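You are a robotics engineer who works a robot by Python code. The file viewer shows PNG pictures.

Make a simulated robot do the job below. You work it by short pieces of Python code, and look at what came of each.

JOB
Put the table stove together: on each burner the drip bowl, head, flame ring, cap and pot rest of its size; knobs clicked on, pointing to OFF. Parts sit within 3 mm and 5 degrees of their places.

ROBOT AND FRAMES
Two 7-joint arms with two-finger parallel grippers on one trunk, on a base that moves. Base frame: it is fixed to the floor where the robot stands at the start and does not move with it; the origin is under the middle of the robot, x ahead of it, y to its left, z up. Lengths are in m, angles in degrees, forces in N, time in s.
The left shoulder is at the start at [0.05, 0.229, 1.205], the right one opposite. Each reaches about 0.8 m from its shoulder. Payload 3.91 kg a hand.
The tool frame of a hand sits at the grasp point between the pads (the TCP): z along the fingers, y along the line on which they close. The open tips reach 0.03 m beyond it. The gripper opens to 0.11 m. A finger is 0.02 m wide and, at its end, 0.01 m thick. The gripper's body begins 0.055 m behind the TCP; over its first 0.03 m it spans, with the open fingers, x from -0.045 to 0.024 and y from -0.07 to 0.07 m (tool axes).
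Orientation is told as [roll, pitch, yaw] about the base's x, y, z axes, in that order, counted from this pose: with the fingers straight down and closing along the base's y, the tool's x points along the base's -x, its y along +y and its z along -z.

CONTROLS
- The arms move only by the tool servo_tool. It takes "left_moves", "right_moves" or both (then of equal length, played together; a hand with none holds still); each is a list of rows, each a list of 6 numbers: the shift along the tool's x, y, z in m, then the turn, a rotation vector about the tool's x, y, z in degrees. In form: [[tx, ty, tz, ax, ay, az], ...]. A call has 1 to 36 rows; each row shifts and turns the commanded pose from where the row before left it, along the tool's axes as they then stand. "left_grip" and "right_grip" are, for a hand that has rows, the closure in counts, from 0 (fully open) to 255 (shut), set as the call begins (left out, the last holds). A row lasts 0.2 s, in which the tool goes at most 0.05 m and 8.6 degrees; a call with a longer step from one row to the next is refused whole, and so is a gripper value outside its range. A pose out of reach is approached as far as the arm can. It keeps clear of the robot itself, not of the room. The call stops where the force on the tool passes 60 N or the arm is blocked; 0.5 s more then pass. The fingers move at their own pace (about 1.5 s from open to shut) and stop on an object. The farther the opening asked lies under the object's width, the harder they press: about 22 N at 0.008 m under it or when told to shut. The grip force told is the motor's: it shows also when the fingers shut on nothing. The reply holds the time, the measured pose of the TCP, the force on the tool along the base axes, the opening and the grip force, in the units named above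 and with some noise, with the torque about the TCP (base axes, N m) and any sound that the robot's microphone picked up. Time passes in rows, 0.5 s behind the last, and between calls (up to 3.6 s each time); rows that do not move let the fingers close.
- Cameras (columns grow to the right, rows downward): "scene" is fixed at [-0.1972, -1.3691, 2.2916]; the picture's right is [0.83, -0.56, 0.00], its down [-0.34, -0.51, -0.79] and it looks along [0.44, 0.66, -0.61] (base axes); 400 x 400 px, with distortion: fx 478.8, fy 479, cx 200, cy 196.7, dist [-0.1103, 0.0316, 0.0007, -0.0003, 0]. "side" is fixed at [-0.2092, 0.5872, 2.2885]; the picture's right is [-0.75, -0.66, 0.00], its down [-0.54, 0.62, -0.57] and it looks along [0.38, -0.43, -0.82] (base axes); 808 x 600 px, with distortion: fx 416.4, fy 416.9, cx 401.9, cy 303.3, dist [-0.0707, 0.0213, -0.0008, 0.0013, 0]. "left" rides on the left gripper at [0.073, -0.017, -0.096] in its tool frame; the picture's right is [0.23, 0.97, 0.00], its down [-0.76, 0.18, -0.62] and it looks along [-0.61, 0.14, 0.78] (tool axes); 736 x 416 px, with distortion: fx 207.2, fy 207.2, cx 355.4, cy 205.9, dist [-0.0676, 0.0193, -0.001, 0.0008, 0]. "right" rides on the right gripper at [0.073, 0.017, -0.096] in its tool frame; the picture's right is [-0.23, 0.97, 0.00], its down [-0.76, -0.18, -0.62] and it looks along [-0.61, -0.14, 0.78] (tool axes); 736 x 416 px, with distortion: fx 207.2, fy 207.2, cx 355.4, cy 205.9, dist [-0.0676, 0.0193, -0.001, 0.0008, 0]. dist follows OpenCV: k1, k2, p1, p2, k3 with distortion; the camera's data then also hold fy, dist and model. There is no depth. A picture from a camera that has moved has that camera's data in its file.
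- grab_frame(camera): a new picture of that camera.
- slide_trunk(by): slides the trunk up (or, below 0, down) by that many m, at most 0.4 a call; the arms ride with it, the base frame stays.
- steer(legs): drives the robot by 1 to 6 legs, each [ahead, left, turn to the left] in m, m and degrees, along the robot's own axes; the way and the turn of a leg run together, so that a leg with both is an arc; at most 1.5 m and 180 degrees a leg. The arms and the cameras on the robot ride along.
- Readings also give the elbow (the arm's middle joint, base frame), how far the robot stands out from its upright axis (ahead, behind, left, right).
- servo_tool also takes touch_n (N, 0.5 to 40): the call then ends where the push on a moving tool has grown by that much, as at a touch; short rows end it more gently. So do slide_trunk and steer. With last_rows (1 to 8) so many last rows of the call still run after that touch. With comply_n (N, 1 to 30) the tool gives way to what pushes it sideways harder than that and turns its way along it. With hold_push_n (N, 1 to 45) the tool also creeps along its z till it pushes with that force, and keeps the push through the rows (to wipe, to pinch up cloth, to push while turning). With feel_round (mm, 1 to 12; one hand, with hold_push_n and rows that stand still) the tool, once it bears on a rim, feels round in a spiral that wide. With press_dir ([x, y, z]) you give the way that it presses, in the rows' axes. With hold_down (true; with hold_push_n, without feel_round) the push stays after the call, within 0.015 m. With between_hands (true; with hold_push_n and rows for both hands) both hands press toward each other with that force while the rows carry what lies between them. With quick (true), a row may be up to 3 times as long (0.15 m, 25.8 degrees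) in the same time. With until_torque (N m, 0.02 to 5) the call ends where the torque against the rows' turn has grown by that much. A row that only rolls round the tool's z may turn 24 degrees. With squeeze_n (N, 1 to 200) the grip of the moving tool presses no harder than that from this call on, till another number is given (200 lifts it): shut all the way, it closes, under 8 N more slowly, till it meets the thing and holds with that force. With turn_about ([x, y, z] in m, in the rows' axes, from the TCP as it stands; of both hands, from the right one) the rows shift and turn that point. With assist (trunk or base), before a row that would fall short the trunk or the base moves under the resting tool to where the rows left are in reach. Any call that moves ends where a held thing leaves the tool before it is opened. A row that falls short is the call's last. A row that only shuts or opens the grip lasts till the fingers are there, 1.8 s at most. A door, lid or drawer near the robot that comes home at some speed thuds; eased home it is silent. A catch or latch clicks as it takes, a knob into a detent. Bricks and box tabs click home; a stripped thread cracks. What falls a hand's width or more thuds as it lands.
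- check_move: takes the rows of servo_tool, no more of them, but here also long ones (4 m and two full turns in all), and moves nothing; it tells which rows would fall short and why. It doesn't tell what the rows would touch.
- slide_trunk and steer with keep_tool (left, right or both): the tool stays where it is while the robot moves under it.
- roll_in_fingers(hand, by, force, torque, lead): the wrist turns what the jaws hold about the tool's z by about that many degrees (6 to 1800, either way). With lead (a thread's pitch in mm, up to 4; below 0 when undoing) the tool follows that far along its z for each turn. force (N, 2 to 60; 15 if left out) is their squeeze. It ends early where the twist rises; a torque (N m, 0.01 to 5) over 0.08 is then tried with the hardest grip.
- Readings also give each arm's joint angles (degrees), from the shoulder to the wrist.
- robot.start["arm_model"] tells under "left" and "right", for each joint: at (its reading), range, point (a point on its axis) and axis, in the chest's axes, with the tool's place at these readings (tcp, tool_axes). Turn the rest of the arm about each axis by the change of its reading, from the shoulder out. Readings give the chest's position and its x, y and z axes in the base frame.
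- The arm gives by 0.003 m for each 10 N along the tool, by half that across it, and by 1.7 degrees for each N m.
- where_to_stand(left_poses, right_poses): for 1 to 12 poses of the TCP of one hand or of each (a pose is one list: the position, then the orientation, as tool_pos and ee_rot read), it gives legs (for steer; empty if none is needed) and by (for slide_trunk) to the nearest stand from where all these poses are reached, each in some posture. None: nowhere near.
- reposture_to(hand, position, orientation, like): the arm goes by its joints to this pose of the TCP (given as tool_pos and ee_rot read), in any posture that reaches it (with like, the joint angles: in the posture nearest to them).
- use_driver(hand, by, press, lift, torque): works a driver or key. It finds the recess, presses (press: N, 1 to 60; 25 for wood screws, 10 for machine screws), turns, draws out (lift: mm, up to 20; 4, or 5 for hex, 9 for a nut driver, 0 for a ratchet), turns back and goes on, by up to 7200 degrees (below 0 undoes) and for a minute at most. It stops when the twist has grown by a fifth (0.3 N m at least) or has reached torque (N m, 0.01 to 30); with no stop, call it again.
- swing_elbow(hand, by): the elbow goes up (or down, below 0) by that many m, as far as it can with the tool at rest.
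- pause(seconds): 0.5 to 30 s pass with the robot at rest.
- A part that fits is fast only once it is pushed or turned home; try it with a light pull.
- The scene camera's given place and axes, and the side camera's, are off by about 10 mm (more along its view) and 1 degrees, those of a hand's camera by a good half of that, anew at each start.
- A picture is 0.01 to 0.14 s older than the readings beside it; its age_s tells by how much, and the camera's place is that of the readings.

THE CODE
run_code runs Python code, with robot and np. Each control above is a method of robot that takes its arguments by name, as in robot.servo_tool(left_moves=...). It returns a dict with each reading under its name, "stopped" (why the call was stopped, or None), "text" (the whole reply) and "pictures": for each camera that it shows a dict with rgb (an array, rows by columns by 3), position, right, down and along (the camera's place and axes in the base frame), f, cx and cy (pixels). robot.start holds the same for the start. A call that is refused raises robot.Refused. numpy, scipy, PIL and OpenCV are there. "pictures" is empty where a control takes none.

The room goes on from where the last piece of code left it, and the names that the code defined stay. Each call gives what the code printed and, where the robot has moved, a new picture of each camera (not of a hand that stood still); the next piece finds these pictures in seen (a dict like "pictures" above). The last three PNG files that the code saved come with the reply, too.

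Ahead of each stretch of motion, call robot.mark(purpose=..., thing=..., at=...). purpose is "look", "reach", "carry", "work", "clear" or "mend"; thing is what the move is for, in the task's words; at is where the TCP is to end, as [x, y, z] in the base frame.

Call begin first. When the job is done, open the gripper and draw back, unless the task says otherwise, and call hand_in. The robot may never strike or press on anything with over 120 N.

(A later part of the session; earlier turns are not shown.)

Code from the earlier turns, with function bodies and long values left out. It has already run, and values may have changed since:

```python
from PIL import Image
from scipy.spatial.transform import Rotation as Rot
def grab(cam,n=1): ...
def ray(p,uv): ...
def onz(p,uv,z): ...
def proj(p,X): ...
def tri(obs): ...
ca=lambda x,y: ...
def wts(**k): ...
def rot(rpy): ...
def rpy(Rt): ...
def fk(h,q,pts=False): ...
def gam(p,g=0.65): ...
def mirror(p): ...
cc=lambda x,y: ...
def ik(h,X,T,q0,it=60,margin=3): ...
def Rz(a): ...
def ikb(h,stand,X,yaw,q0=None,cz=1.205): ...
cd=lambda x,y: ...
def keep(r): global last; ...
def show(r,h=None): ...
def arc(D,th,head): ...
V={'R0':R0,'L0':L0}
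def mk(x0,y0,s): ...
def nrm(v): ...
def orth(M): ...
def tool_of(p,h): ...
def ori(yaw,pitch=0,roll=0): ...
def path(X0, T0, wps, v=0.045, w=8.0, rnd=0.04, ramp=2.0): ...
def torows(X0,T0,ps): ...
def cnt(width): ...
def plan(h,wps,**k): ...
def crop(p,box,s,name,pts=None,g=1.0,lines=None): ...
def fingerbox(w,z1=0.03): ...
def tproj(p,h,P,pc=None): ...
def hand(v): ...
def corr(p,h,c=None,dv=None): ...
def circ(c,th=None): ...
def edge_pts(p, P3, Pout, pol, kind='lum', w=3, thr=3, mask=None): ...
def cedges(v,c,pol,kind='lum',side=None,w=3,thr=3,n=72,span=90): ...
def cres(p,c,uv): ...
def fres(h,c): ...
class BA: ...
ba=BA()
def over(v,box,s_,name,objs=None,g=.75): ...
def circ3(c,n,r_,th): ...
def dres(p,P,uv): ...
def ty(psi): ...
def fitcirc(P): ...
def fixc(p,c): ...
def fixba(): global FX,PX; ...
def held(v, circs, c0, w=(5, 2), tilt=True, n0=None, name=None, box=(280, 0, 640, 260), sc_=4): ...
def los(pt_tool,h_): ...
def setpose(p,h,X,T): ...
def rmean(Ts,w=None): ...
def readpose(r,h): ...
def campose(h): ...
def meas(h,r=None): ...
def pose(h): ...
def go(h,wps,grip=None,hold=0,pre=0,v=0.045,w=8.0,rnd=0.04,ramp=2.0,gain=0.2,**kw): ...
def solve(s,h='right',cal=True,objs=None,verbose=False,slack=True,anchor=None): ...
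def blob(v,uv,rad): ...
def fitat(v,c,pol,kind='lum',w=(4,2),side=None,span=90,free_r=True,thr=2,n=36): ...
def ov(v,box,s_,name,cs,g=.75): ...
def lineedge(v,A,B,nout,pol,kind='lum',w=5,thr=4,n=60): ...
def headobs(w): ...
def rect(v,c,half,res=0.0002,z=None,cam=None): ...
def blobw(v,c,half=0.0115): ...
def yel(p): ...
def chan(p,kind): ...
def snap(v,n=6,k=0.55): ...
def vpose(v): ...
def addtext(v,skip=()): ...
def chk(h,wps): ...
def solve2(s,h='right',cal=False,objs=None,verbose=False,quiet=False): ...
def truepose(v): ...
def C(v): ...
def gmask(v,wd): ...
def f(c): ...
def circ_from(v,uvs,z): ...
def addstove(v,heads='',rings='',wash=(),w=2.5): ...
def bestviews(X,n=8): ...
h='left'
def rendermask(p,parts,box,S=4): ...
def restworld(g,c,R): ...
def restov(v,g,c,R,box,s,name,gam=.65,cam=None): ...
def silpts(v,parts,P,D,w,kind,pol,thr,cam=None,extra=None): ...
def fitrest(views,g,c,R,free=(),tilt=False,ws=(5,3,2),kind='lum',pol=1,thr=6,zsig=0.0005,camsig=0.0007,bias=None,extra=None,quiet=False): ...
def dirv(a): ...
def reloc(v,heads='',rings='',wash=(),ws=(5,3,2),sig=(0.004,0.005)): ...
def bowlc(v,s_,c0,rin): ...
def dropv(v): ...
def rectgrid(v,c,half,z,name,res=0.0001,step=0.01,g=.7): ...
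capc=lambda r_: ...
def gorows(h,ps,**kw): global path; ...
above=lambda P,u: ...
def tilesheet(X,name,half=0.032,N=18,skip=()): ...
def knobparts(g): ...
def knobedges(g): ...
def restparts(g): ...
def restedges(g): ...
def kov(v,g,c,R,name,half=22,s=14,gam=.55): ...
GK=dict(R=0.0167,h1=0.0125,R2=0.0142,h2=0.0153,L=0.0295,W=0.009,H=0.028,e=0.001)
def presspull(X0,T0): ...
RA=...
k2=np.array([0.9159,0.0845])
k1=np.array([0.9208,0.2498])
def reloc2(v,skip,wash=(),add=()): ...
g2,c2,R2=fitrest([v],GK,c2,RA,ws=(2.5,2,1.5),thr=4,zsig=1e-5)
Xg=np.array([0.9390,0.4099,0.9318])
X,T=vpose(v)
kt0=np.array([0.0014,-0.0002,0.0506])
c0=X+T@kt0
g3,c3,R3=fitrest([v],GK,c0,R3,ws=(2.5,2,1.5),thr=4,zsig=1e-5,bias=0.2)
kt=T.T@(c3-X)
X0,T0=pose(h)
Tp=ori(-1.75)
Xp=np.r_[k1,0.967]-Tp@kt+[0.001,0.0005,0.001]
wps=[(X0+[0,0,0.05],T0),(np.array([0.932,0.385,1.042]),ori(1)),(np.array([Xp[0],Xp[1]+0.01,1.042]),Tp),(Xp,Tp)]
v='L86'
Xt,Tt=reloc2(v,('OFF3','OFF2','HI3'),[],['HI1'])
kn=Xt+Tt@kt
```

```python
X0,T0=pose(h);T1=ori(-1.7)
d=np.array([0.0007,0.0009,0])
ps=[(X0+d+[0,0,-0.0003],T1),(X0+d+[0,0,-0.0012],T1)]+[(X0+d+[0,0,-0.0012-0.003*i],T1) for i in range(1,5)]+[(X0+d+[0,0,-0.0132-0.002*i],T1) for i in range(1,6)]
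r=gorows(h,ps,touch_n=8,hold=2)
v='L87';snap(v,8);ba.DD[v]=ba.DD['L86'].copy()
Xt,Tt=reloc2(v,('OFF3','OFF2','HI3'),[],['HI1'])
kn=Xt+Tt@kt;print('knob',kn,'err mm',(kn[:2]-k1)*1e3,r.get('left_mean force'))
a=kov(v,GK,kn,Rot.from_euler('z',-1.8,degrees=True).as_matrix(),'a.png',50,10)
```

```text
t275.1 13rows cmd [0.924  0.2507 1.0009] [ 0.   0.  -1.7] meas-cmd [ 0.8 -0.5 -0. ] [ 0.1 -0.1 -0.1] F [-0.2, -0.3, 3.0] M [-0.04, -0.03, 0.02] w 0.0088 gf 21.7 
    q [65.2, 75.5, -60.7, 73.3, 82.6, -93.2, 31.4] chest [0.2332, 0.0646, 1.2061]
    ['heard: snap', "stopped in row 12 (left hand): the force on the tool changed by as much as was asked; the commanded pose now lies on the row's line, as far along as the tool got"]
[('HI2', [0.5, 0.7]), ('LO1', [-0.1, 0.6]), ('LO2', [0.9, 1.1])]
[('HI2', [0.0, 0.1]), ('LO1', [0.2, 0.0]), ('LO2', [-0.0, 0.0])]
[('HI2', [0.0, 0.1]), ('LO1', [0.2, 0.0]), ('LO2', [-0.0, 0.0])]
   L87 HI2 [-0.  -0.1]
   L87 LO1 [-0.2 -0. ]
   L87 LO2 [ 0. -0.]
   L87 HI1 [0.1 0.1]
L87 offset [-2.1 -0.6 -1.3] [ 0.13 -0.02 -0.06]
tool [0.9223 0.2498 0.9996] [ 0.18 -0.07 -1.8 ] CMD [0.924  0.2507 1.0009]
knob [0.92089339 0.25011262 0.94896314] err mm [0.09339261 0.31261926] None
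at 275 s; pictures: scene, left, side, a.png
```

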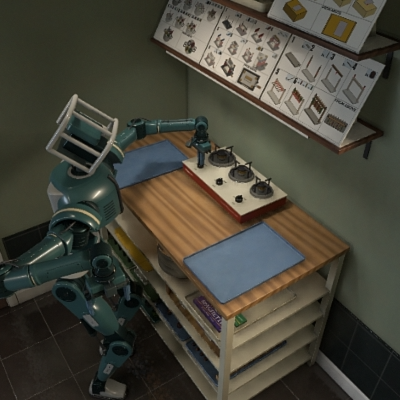

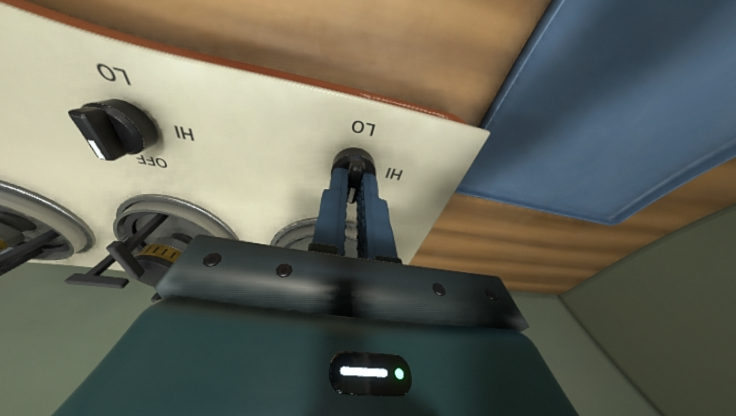

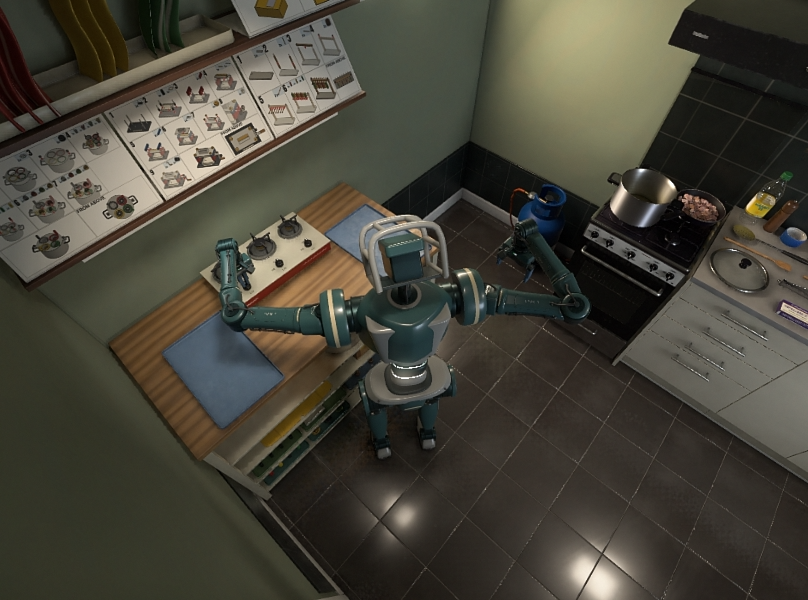

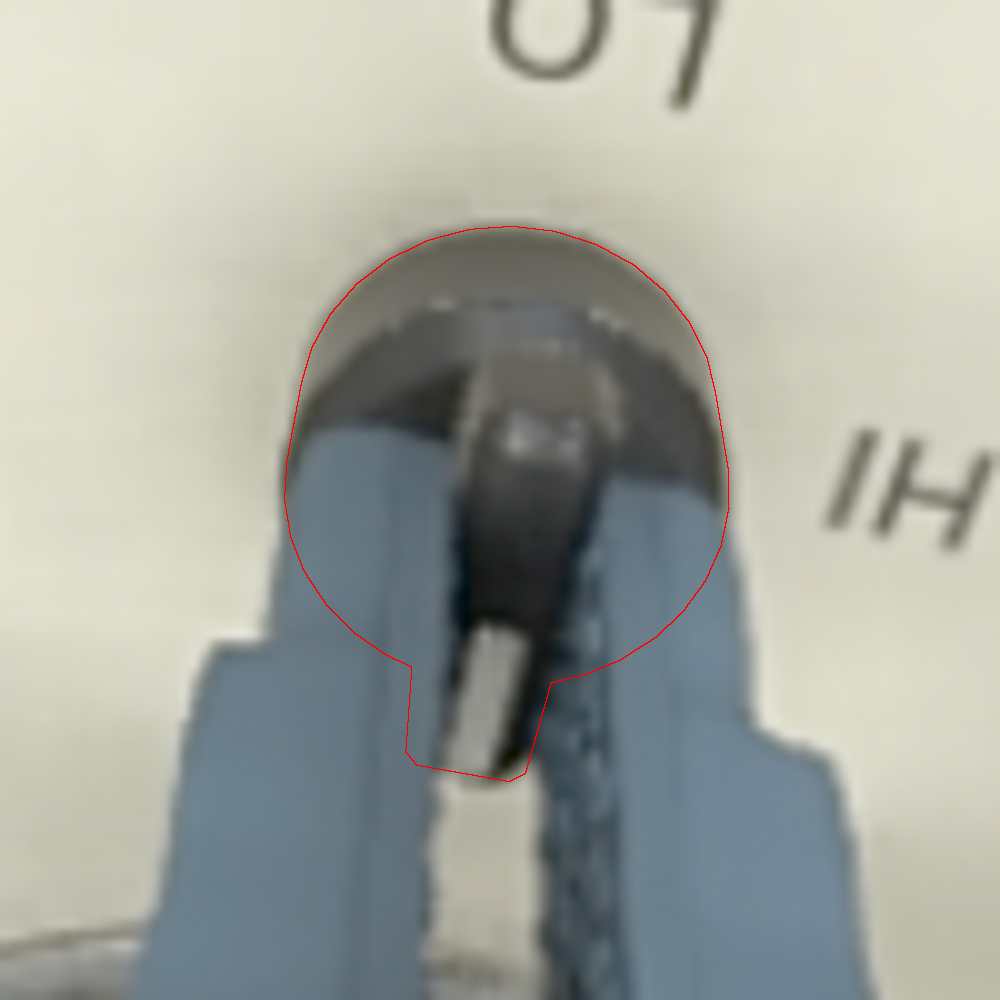

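```python
X0,T0=pose(h)
robot.mark(purpose='work',thing='knob',at=X0.round(4).tolist())
r=gorows(h,[(X0+[0,0,0.0005*i],T0) for i in range(1,5)],hold=3,gain=0)
print(r.get('left_mean force'))
v='L88';snap(v,8);ba.DD[v]=ba.DD['L87'].copy()
Xt,Tt=reloc2(v,('OFF3','OFF2','HI3'),[],['HI1'])
kn=Xt+Tt@kt;print('knob',kn,'err mm',(kn[:2]-k1)*1e3)
```

```text
t276.5 7rows cmd [0.924  0.2507 1.0029] [ 0.   0.  -1.7] meas-cmd [ 0.9 -0.5 -2. ] [ 0.1 -0.  -0.1] F [-1.6, -1.9, -1.2] M [-0.03, 0.0, 0.05] w 0.0088 gf 21.9 
    q [65.2, 75.5, -60.7, 73.3, 82.6, -93.3, 31.3] chest [0.2334, 0.0645, 1.2062]
[-2.39, -1.67, -1.59]
[('HI2', [-0.8, 0.6]), ('LO1', [0.1, 0.5]), ('LO2', [-1.4, 0.3])]
[('HI2', [-0.0, 0.1]), ('LO1', [0.2, 0.0]), ('LO2', [-0.0, 0.0])]
[('HI2', [-0.0, 0.1]), ('LO1', [0.2, 0.0]), ('LO2', [-0.0, 0.0])]
   L88 HI2 [ 0.  -0.1]
   L88 LO1 [-0.2 -0. ]
   L88 LO2 [ 0. -0.]
   L88 HI1 [0.1 0.1]
L88 offset [-2.1 -0.6 -2.3] [ 0.13 -0.01 -0.09]
tool [0.9223 0.2498 0.9996] [ 0.17 -0.01 -1.83] CMD [0.924  0.2507 1.0029]
knob [0.92087079 0.25018223 0.9489683 ] err mm [0.07079245 0.38222605]
at 277 s; pictures: scene, side
```

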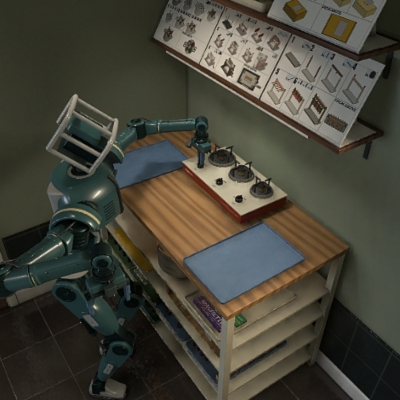

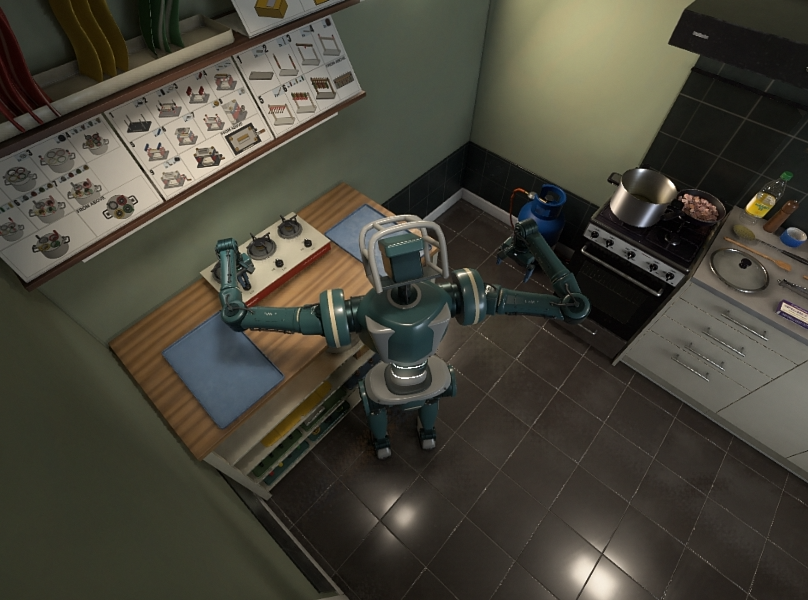

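```python
X0,T0=pose(h)
robot.mark(purpose='clear',thing='knob',at=[0.80,0.26,1.10])
go(h,[(X0+[0,0,.045],None)],grip=cnt(0.05),pre=2,ramp=1.5,hold=1)
v='L89';snap(v,8);ba.DD[v]=ba.DD['L86'].copy()
Xt,Tt=reloc2(v,('OFF3','OFF2','HI3','OFF1'),[],['HI1'])
Rk=Rot.from_euler('z',-1.8,degrees=True).as_matrix()
ims=[]
for nm,k in (('k1',k1),('k2',k2)):
    g,c,R=fitrest([v],GK,[k[0],k[1],0.9493],Rk,ws=(2.5,2,1.5),thr=4,zsig=0.003,bias=0.2)
    print(nm,(c[:2]-k)*1e3,c[2]);ims.append(kov(v,GK,c,R,'a.png',45,9))
Image.fromarray(np.hstack(ims)).save('a.png')
Image.fromarray(np.clip(V[v]['rgb'],0,255).astype(np.uint8)).resize((1472,832)).save('d.png')
```

```text
t278.5 6rows cmd [0.9243 0.2507 1.0477] [ 0.  -0.  -1.7] meas-cmd [ 1.7  0.  -1. ] [ 0.  -0.1 -0.1] F [-0.5, 0.8, 0.6] M [-0.01, -0.03, 0.0] w 0.0499 gf 0.0 
    q [70.3, 75.0, -57.9, 72.8, 81.2, -100.8, 30.9] chest [0.2335, 0.0647, 1.2062]
[('HI1', [-1.1, 0.5]), ('HI2', [-1.4, 0.8]), ('LO1', [-0.9, 0.6]), ('LO2', [-1.6, 0.7])]
[('HI1', [-0.1, -0.1]), ('HI2', [-0.1, 0.1]), ('LO1', [0.2, 0.0]), ('LO2', [0.0, 0.0])]
[('HI1', [-0.1, -0.1]), ('HI2', [-0.1, 0.1]), ('LO1', [0.2, 0.0]), ('LO2', [0.0, 0.0])]
   L89 HI2 [ 0.1 -0.1]
   L89 LO1 [-0.2 -0. ]
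   L89 LO2 [-0. -0.]
   L89 HI1 [0.1 0.1]
L89 offset [-2.   0.3 -2.4] [ 0.1   0.01 -0.06]
tool [0.923  0.251  1.0449] [ 0.13 -0.06 -1.82] CMD [0.9243 0.2507 1.0477]
c [0.9206 0.2499 0.9502] rpy [ 0.  -0.  -2.1] {} n [98] med 0.09 bias 0.2 dv [[0.0, 0.0, 0.0]]
k1 [-0.16021377  0.14479445] 0.9501505807592974
c [0.916  0.0851 0.9499] rpy [-0.    0.   -2.82] {} n [93] med 0.12 bias 0.2 dv [[0.0, -0.0, 0.0]]
k2 [0.05954718 0.57251915] 0.9498857991775493
at 279 s; pictures: scene, left, side, a.png, d.png
```

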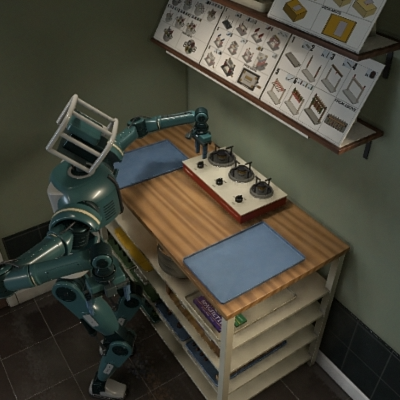

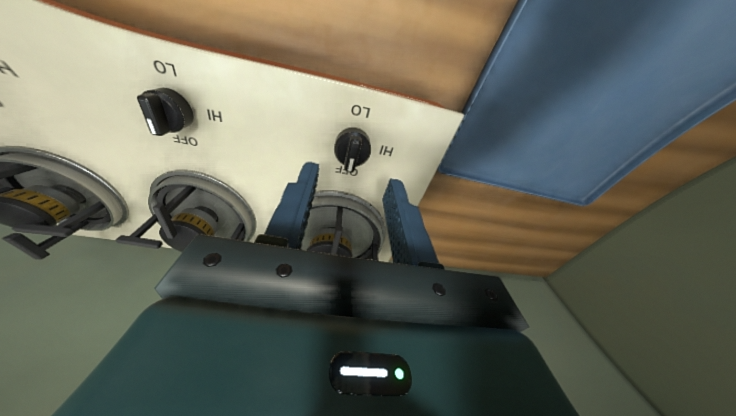

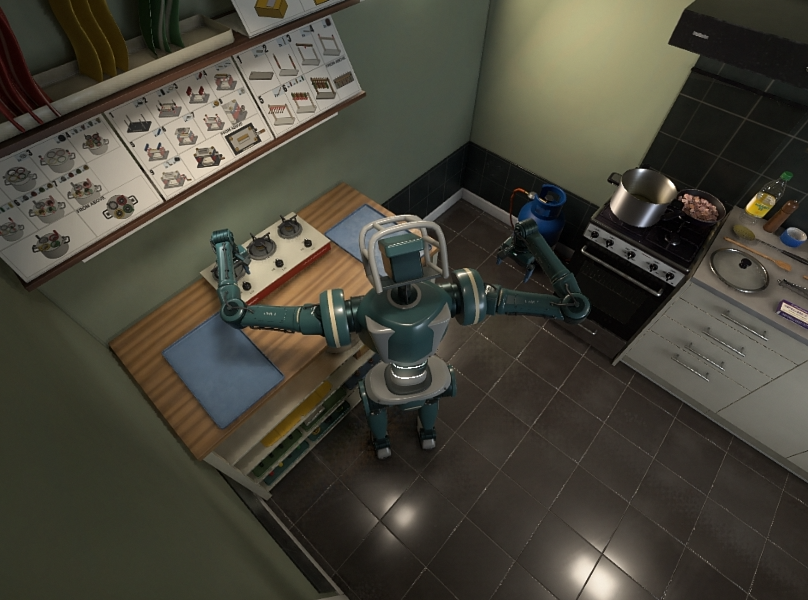

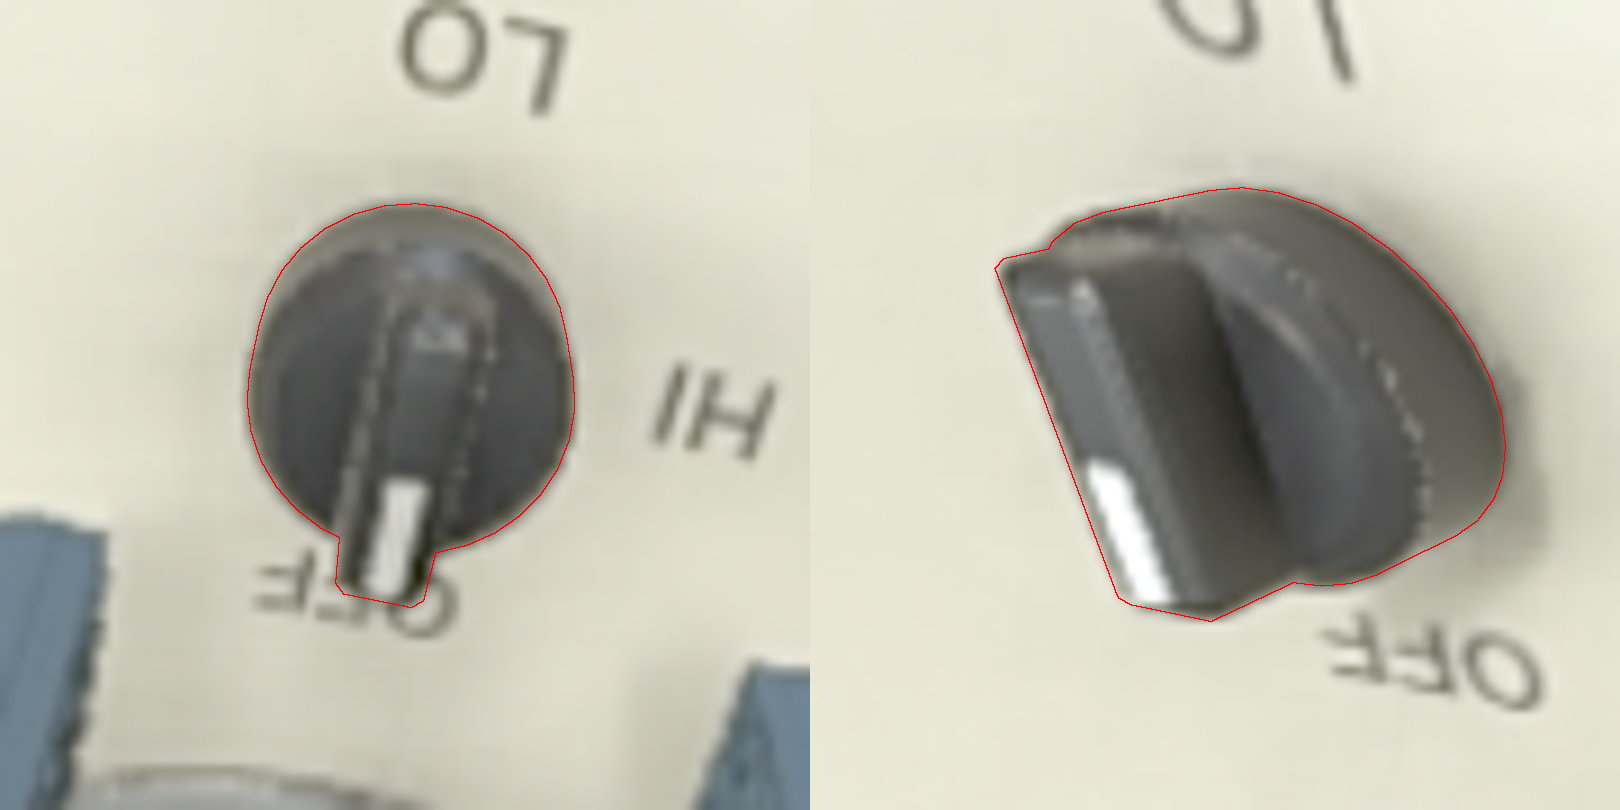

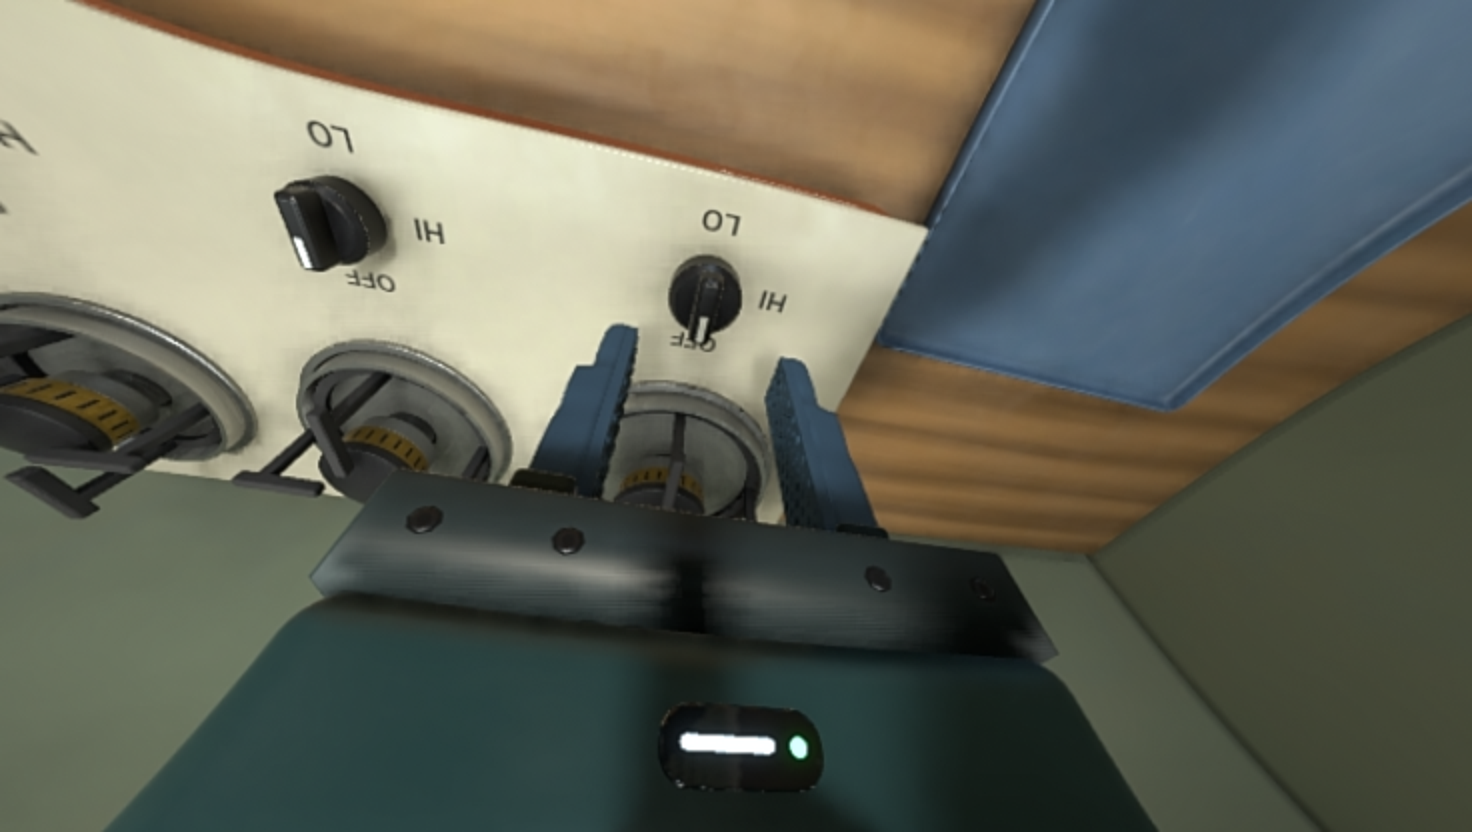

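```python
X0,T0=pose(h)
wps=[(np.array([0.89,0.252,1.085]),T0),(np.array([0.80,0.255,1.10]),T0)]
print(chk(h,wps))
go(h,wps,grip=0,rnd=0.03,ramp=2,hold=1)
v='L90';snap(v,8)
Image.fromarray(np.clip(V[v]['rgb'],0,255).astype(np.uint8)).resize((1472,832)).save('d.png')
crop(grab('side',8),(170,180,370,340),6,'a.png',g=0.7)
crop(grab('scene',8),(170,130,300,235),9,'b.png',g=0.7)
```

```text
every row is in reach
t280.2 7rows cmd [0.8003 0.2548 1.0994] [ 0.  -0.1 -1.7] meas-cmd [ 1.4 -0.8 -2.8] [ 0.1 -0.3 -0.1] F [0.4, -1.2, -0.4] M [0.02, 0.0, -0.01] w 0.1103 gf 0.0 
    q [68.4, 94.5, -54.8, 106.2, 95.2, -102.6, 48.1] chest [0.2335, 0.0646, 1.2062]
at 280 s; pictures: scene, left, side, d.png, a.png, b.png
```

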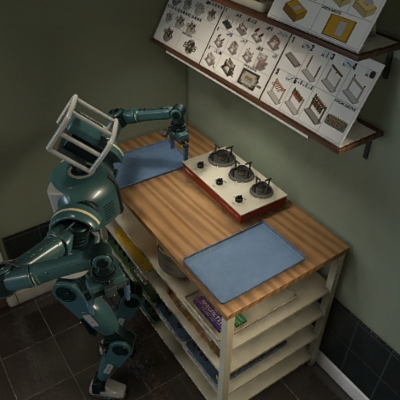

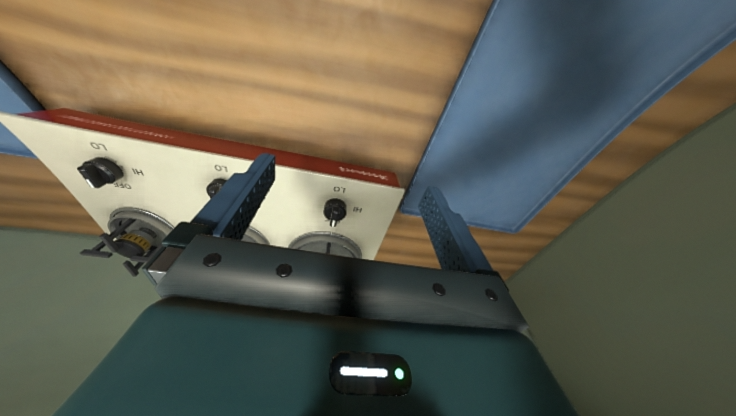

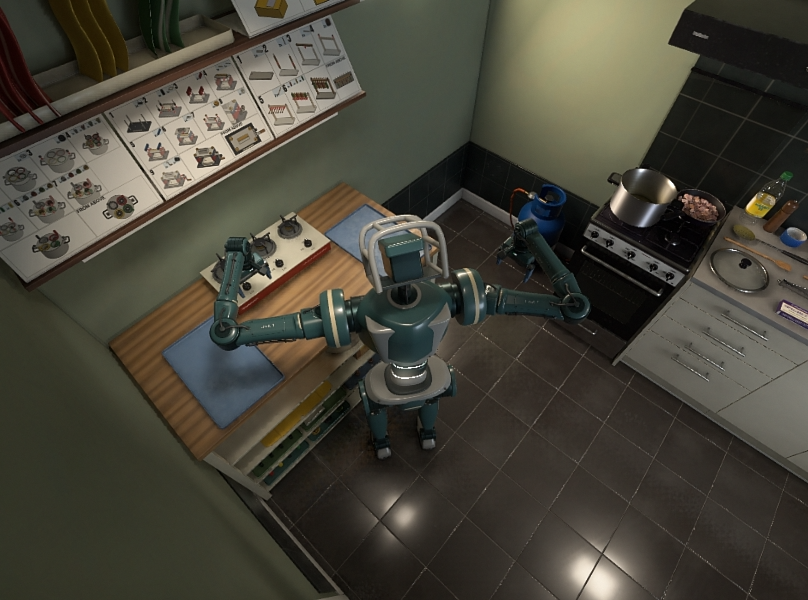

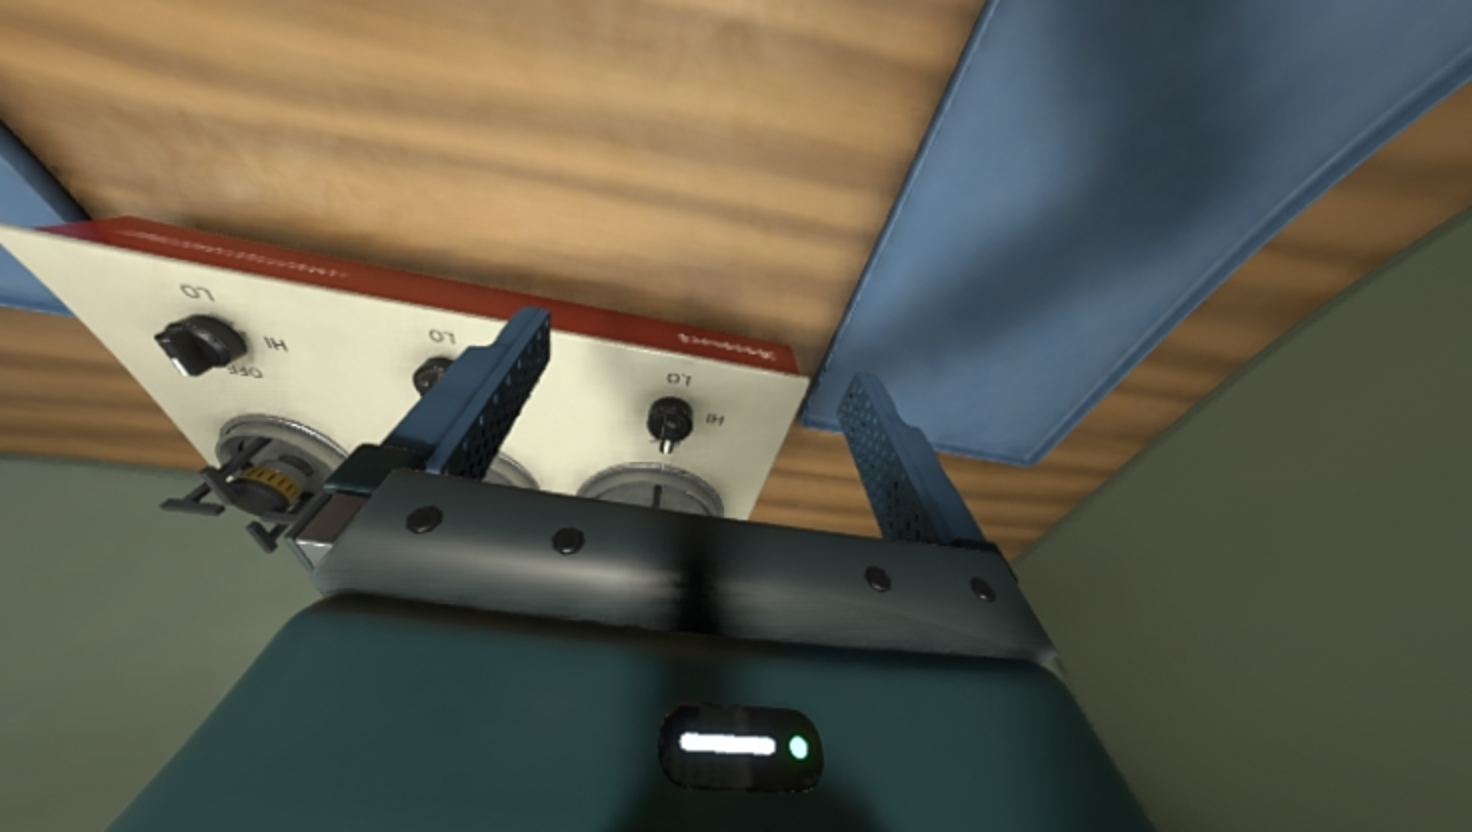

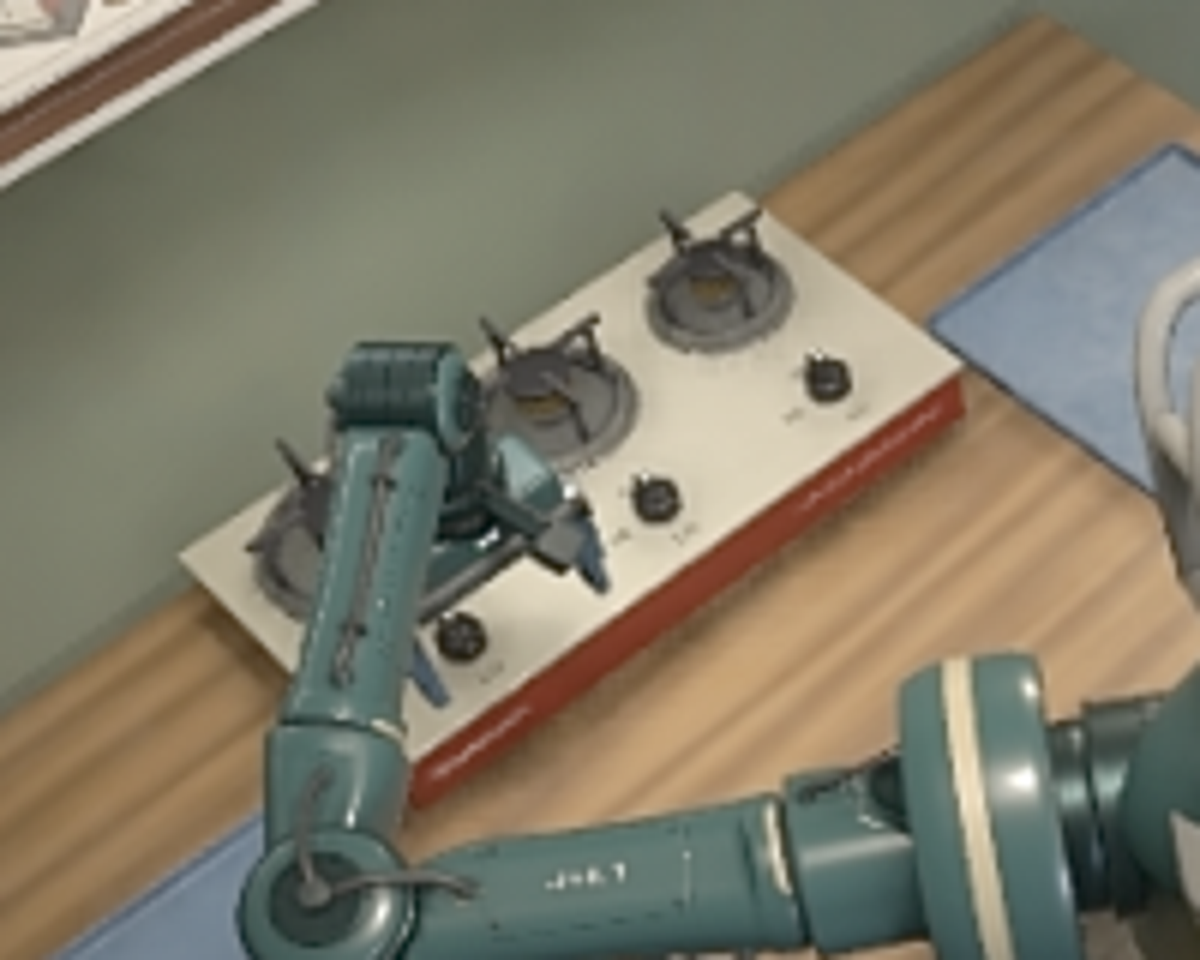

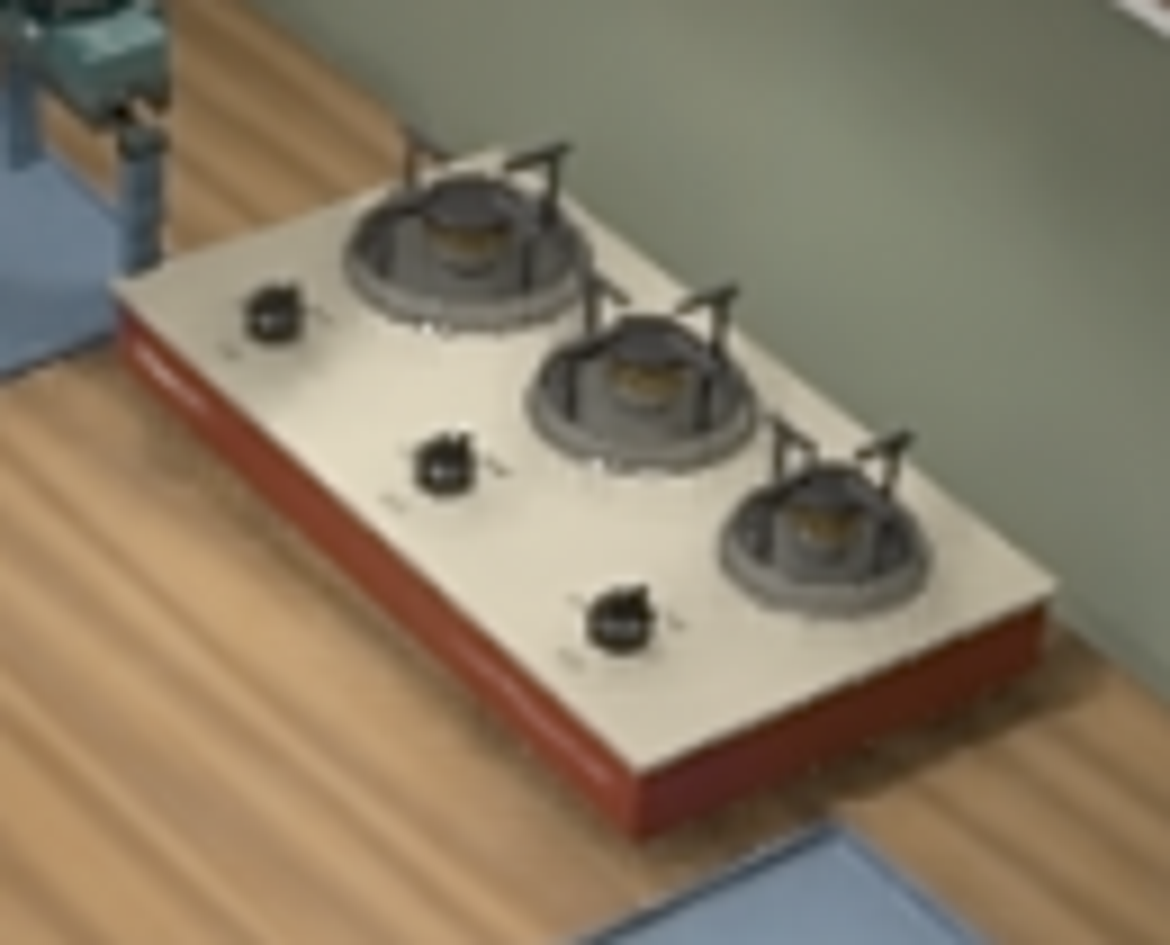

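Request:
hand_in()

```text
Handed in.
```

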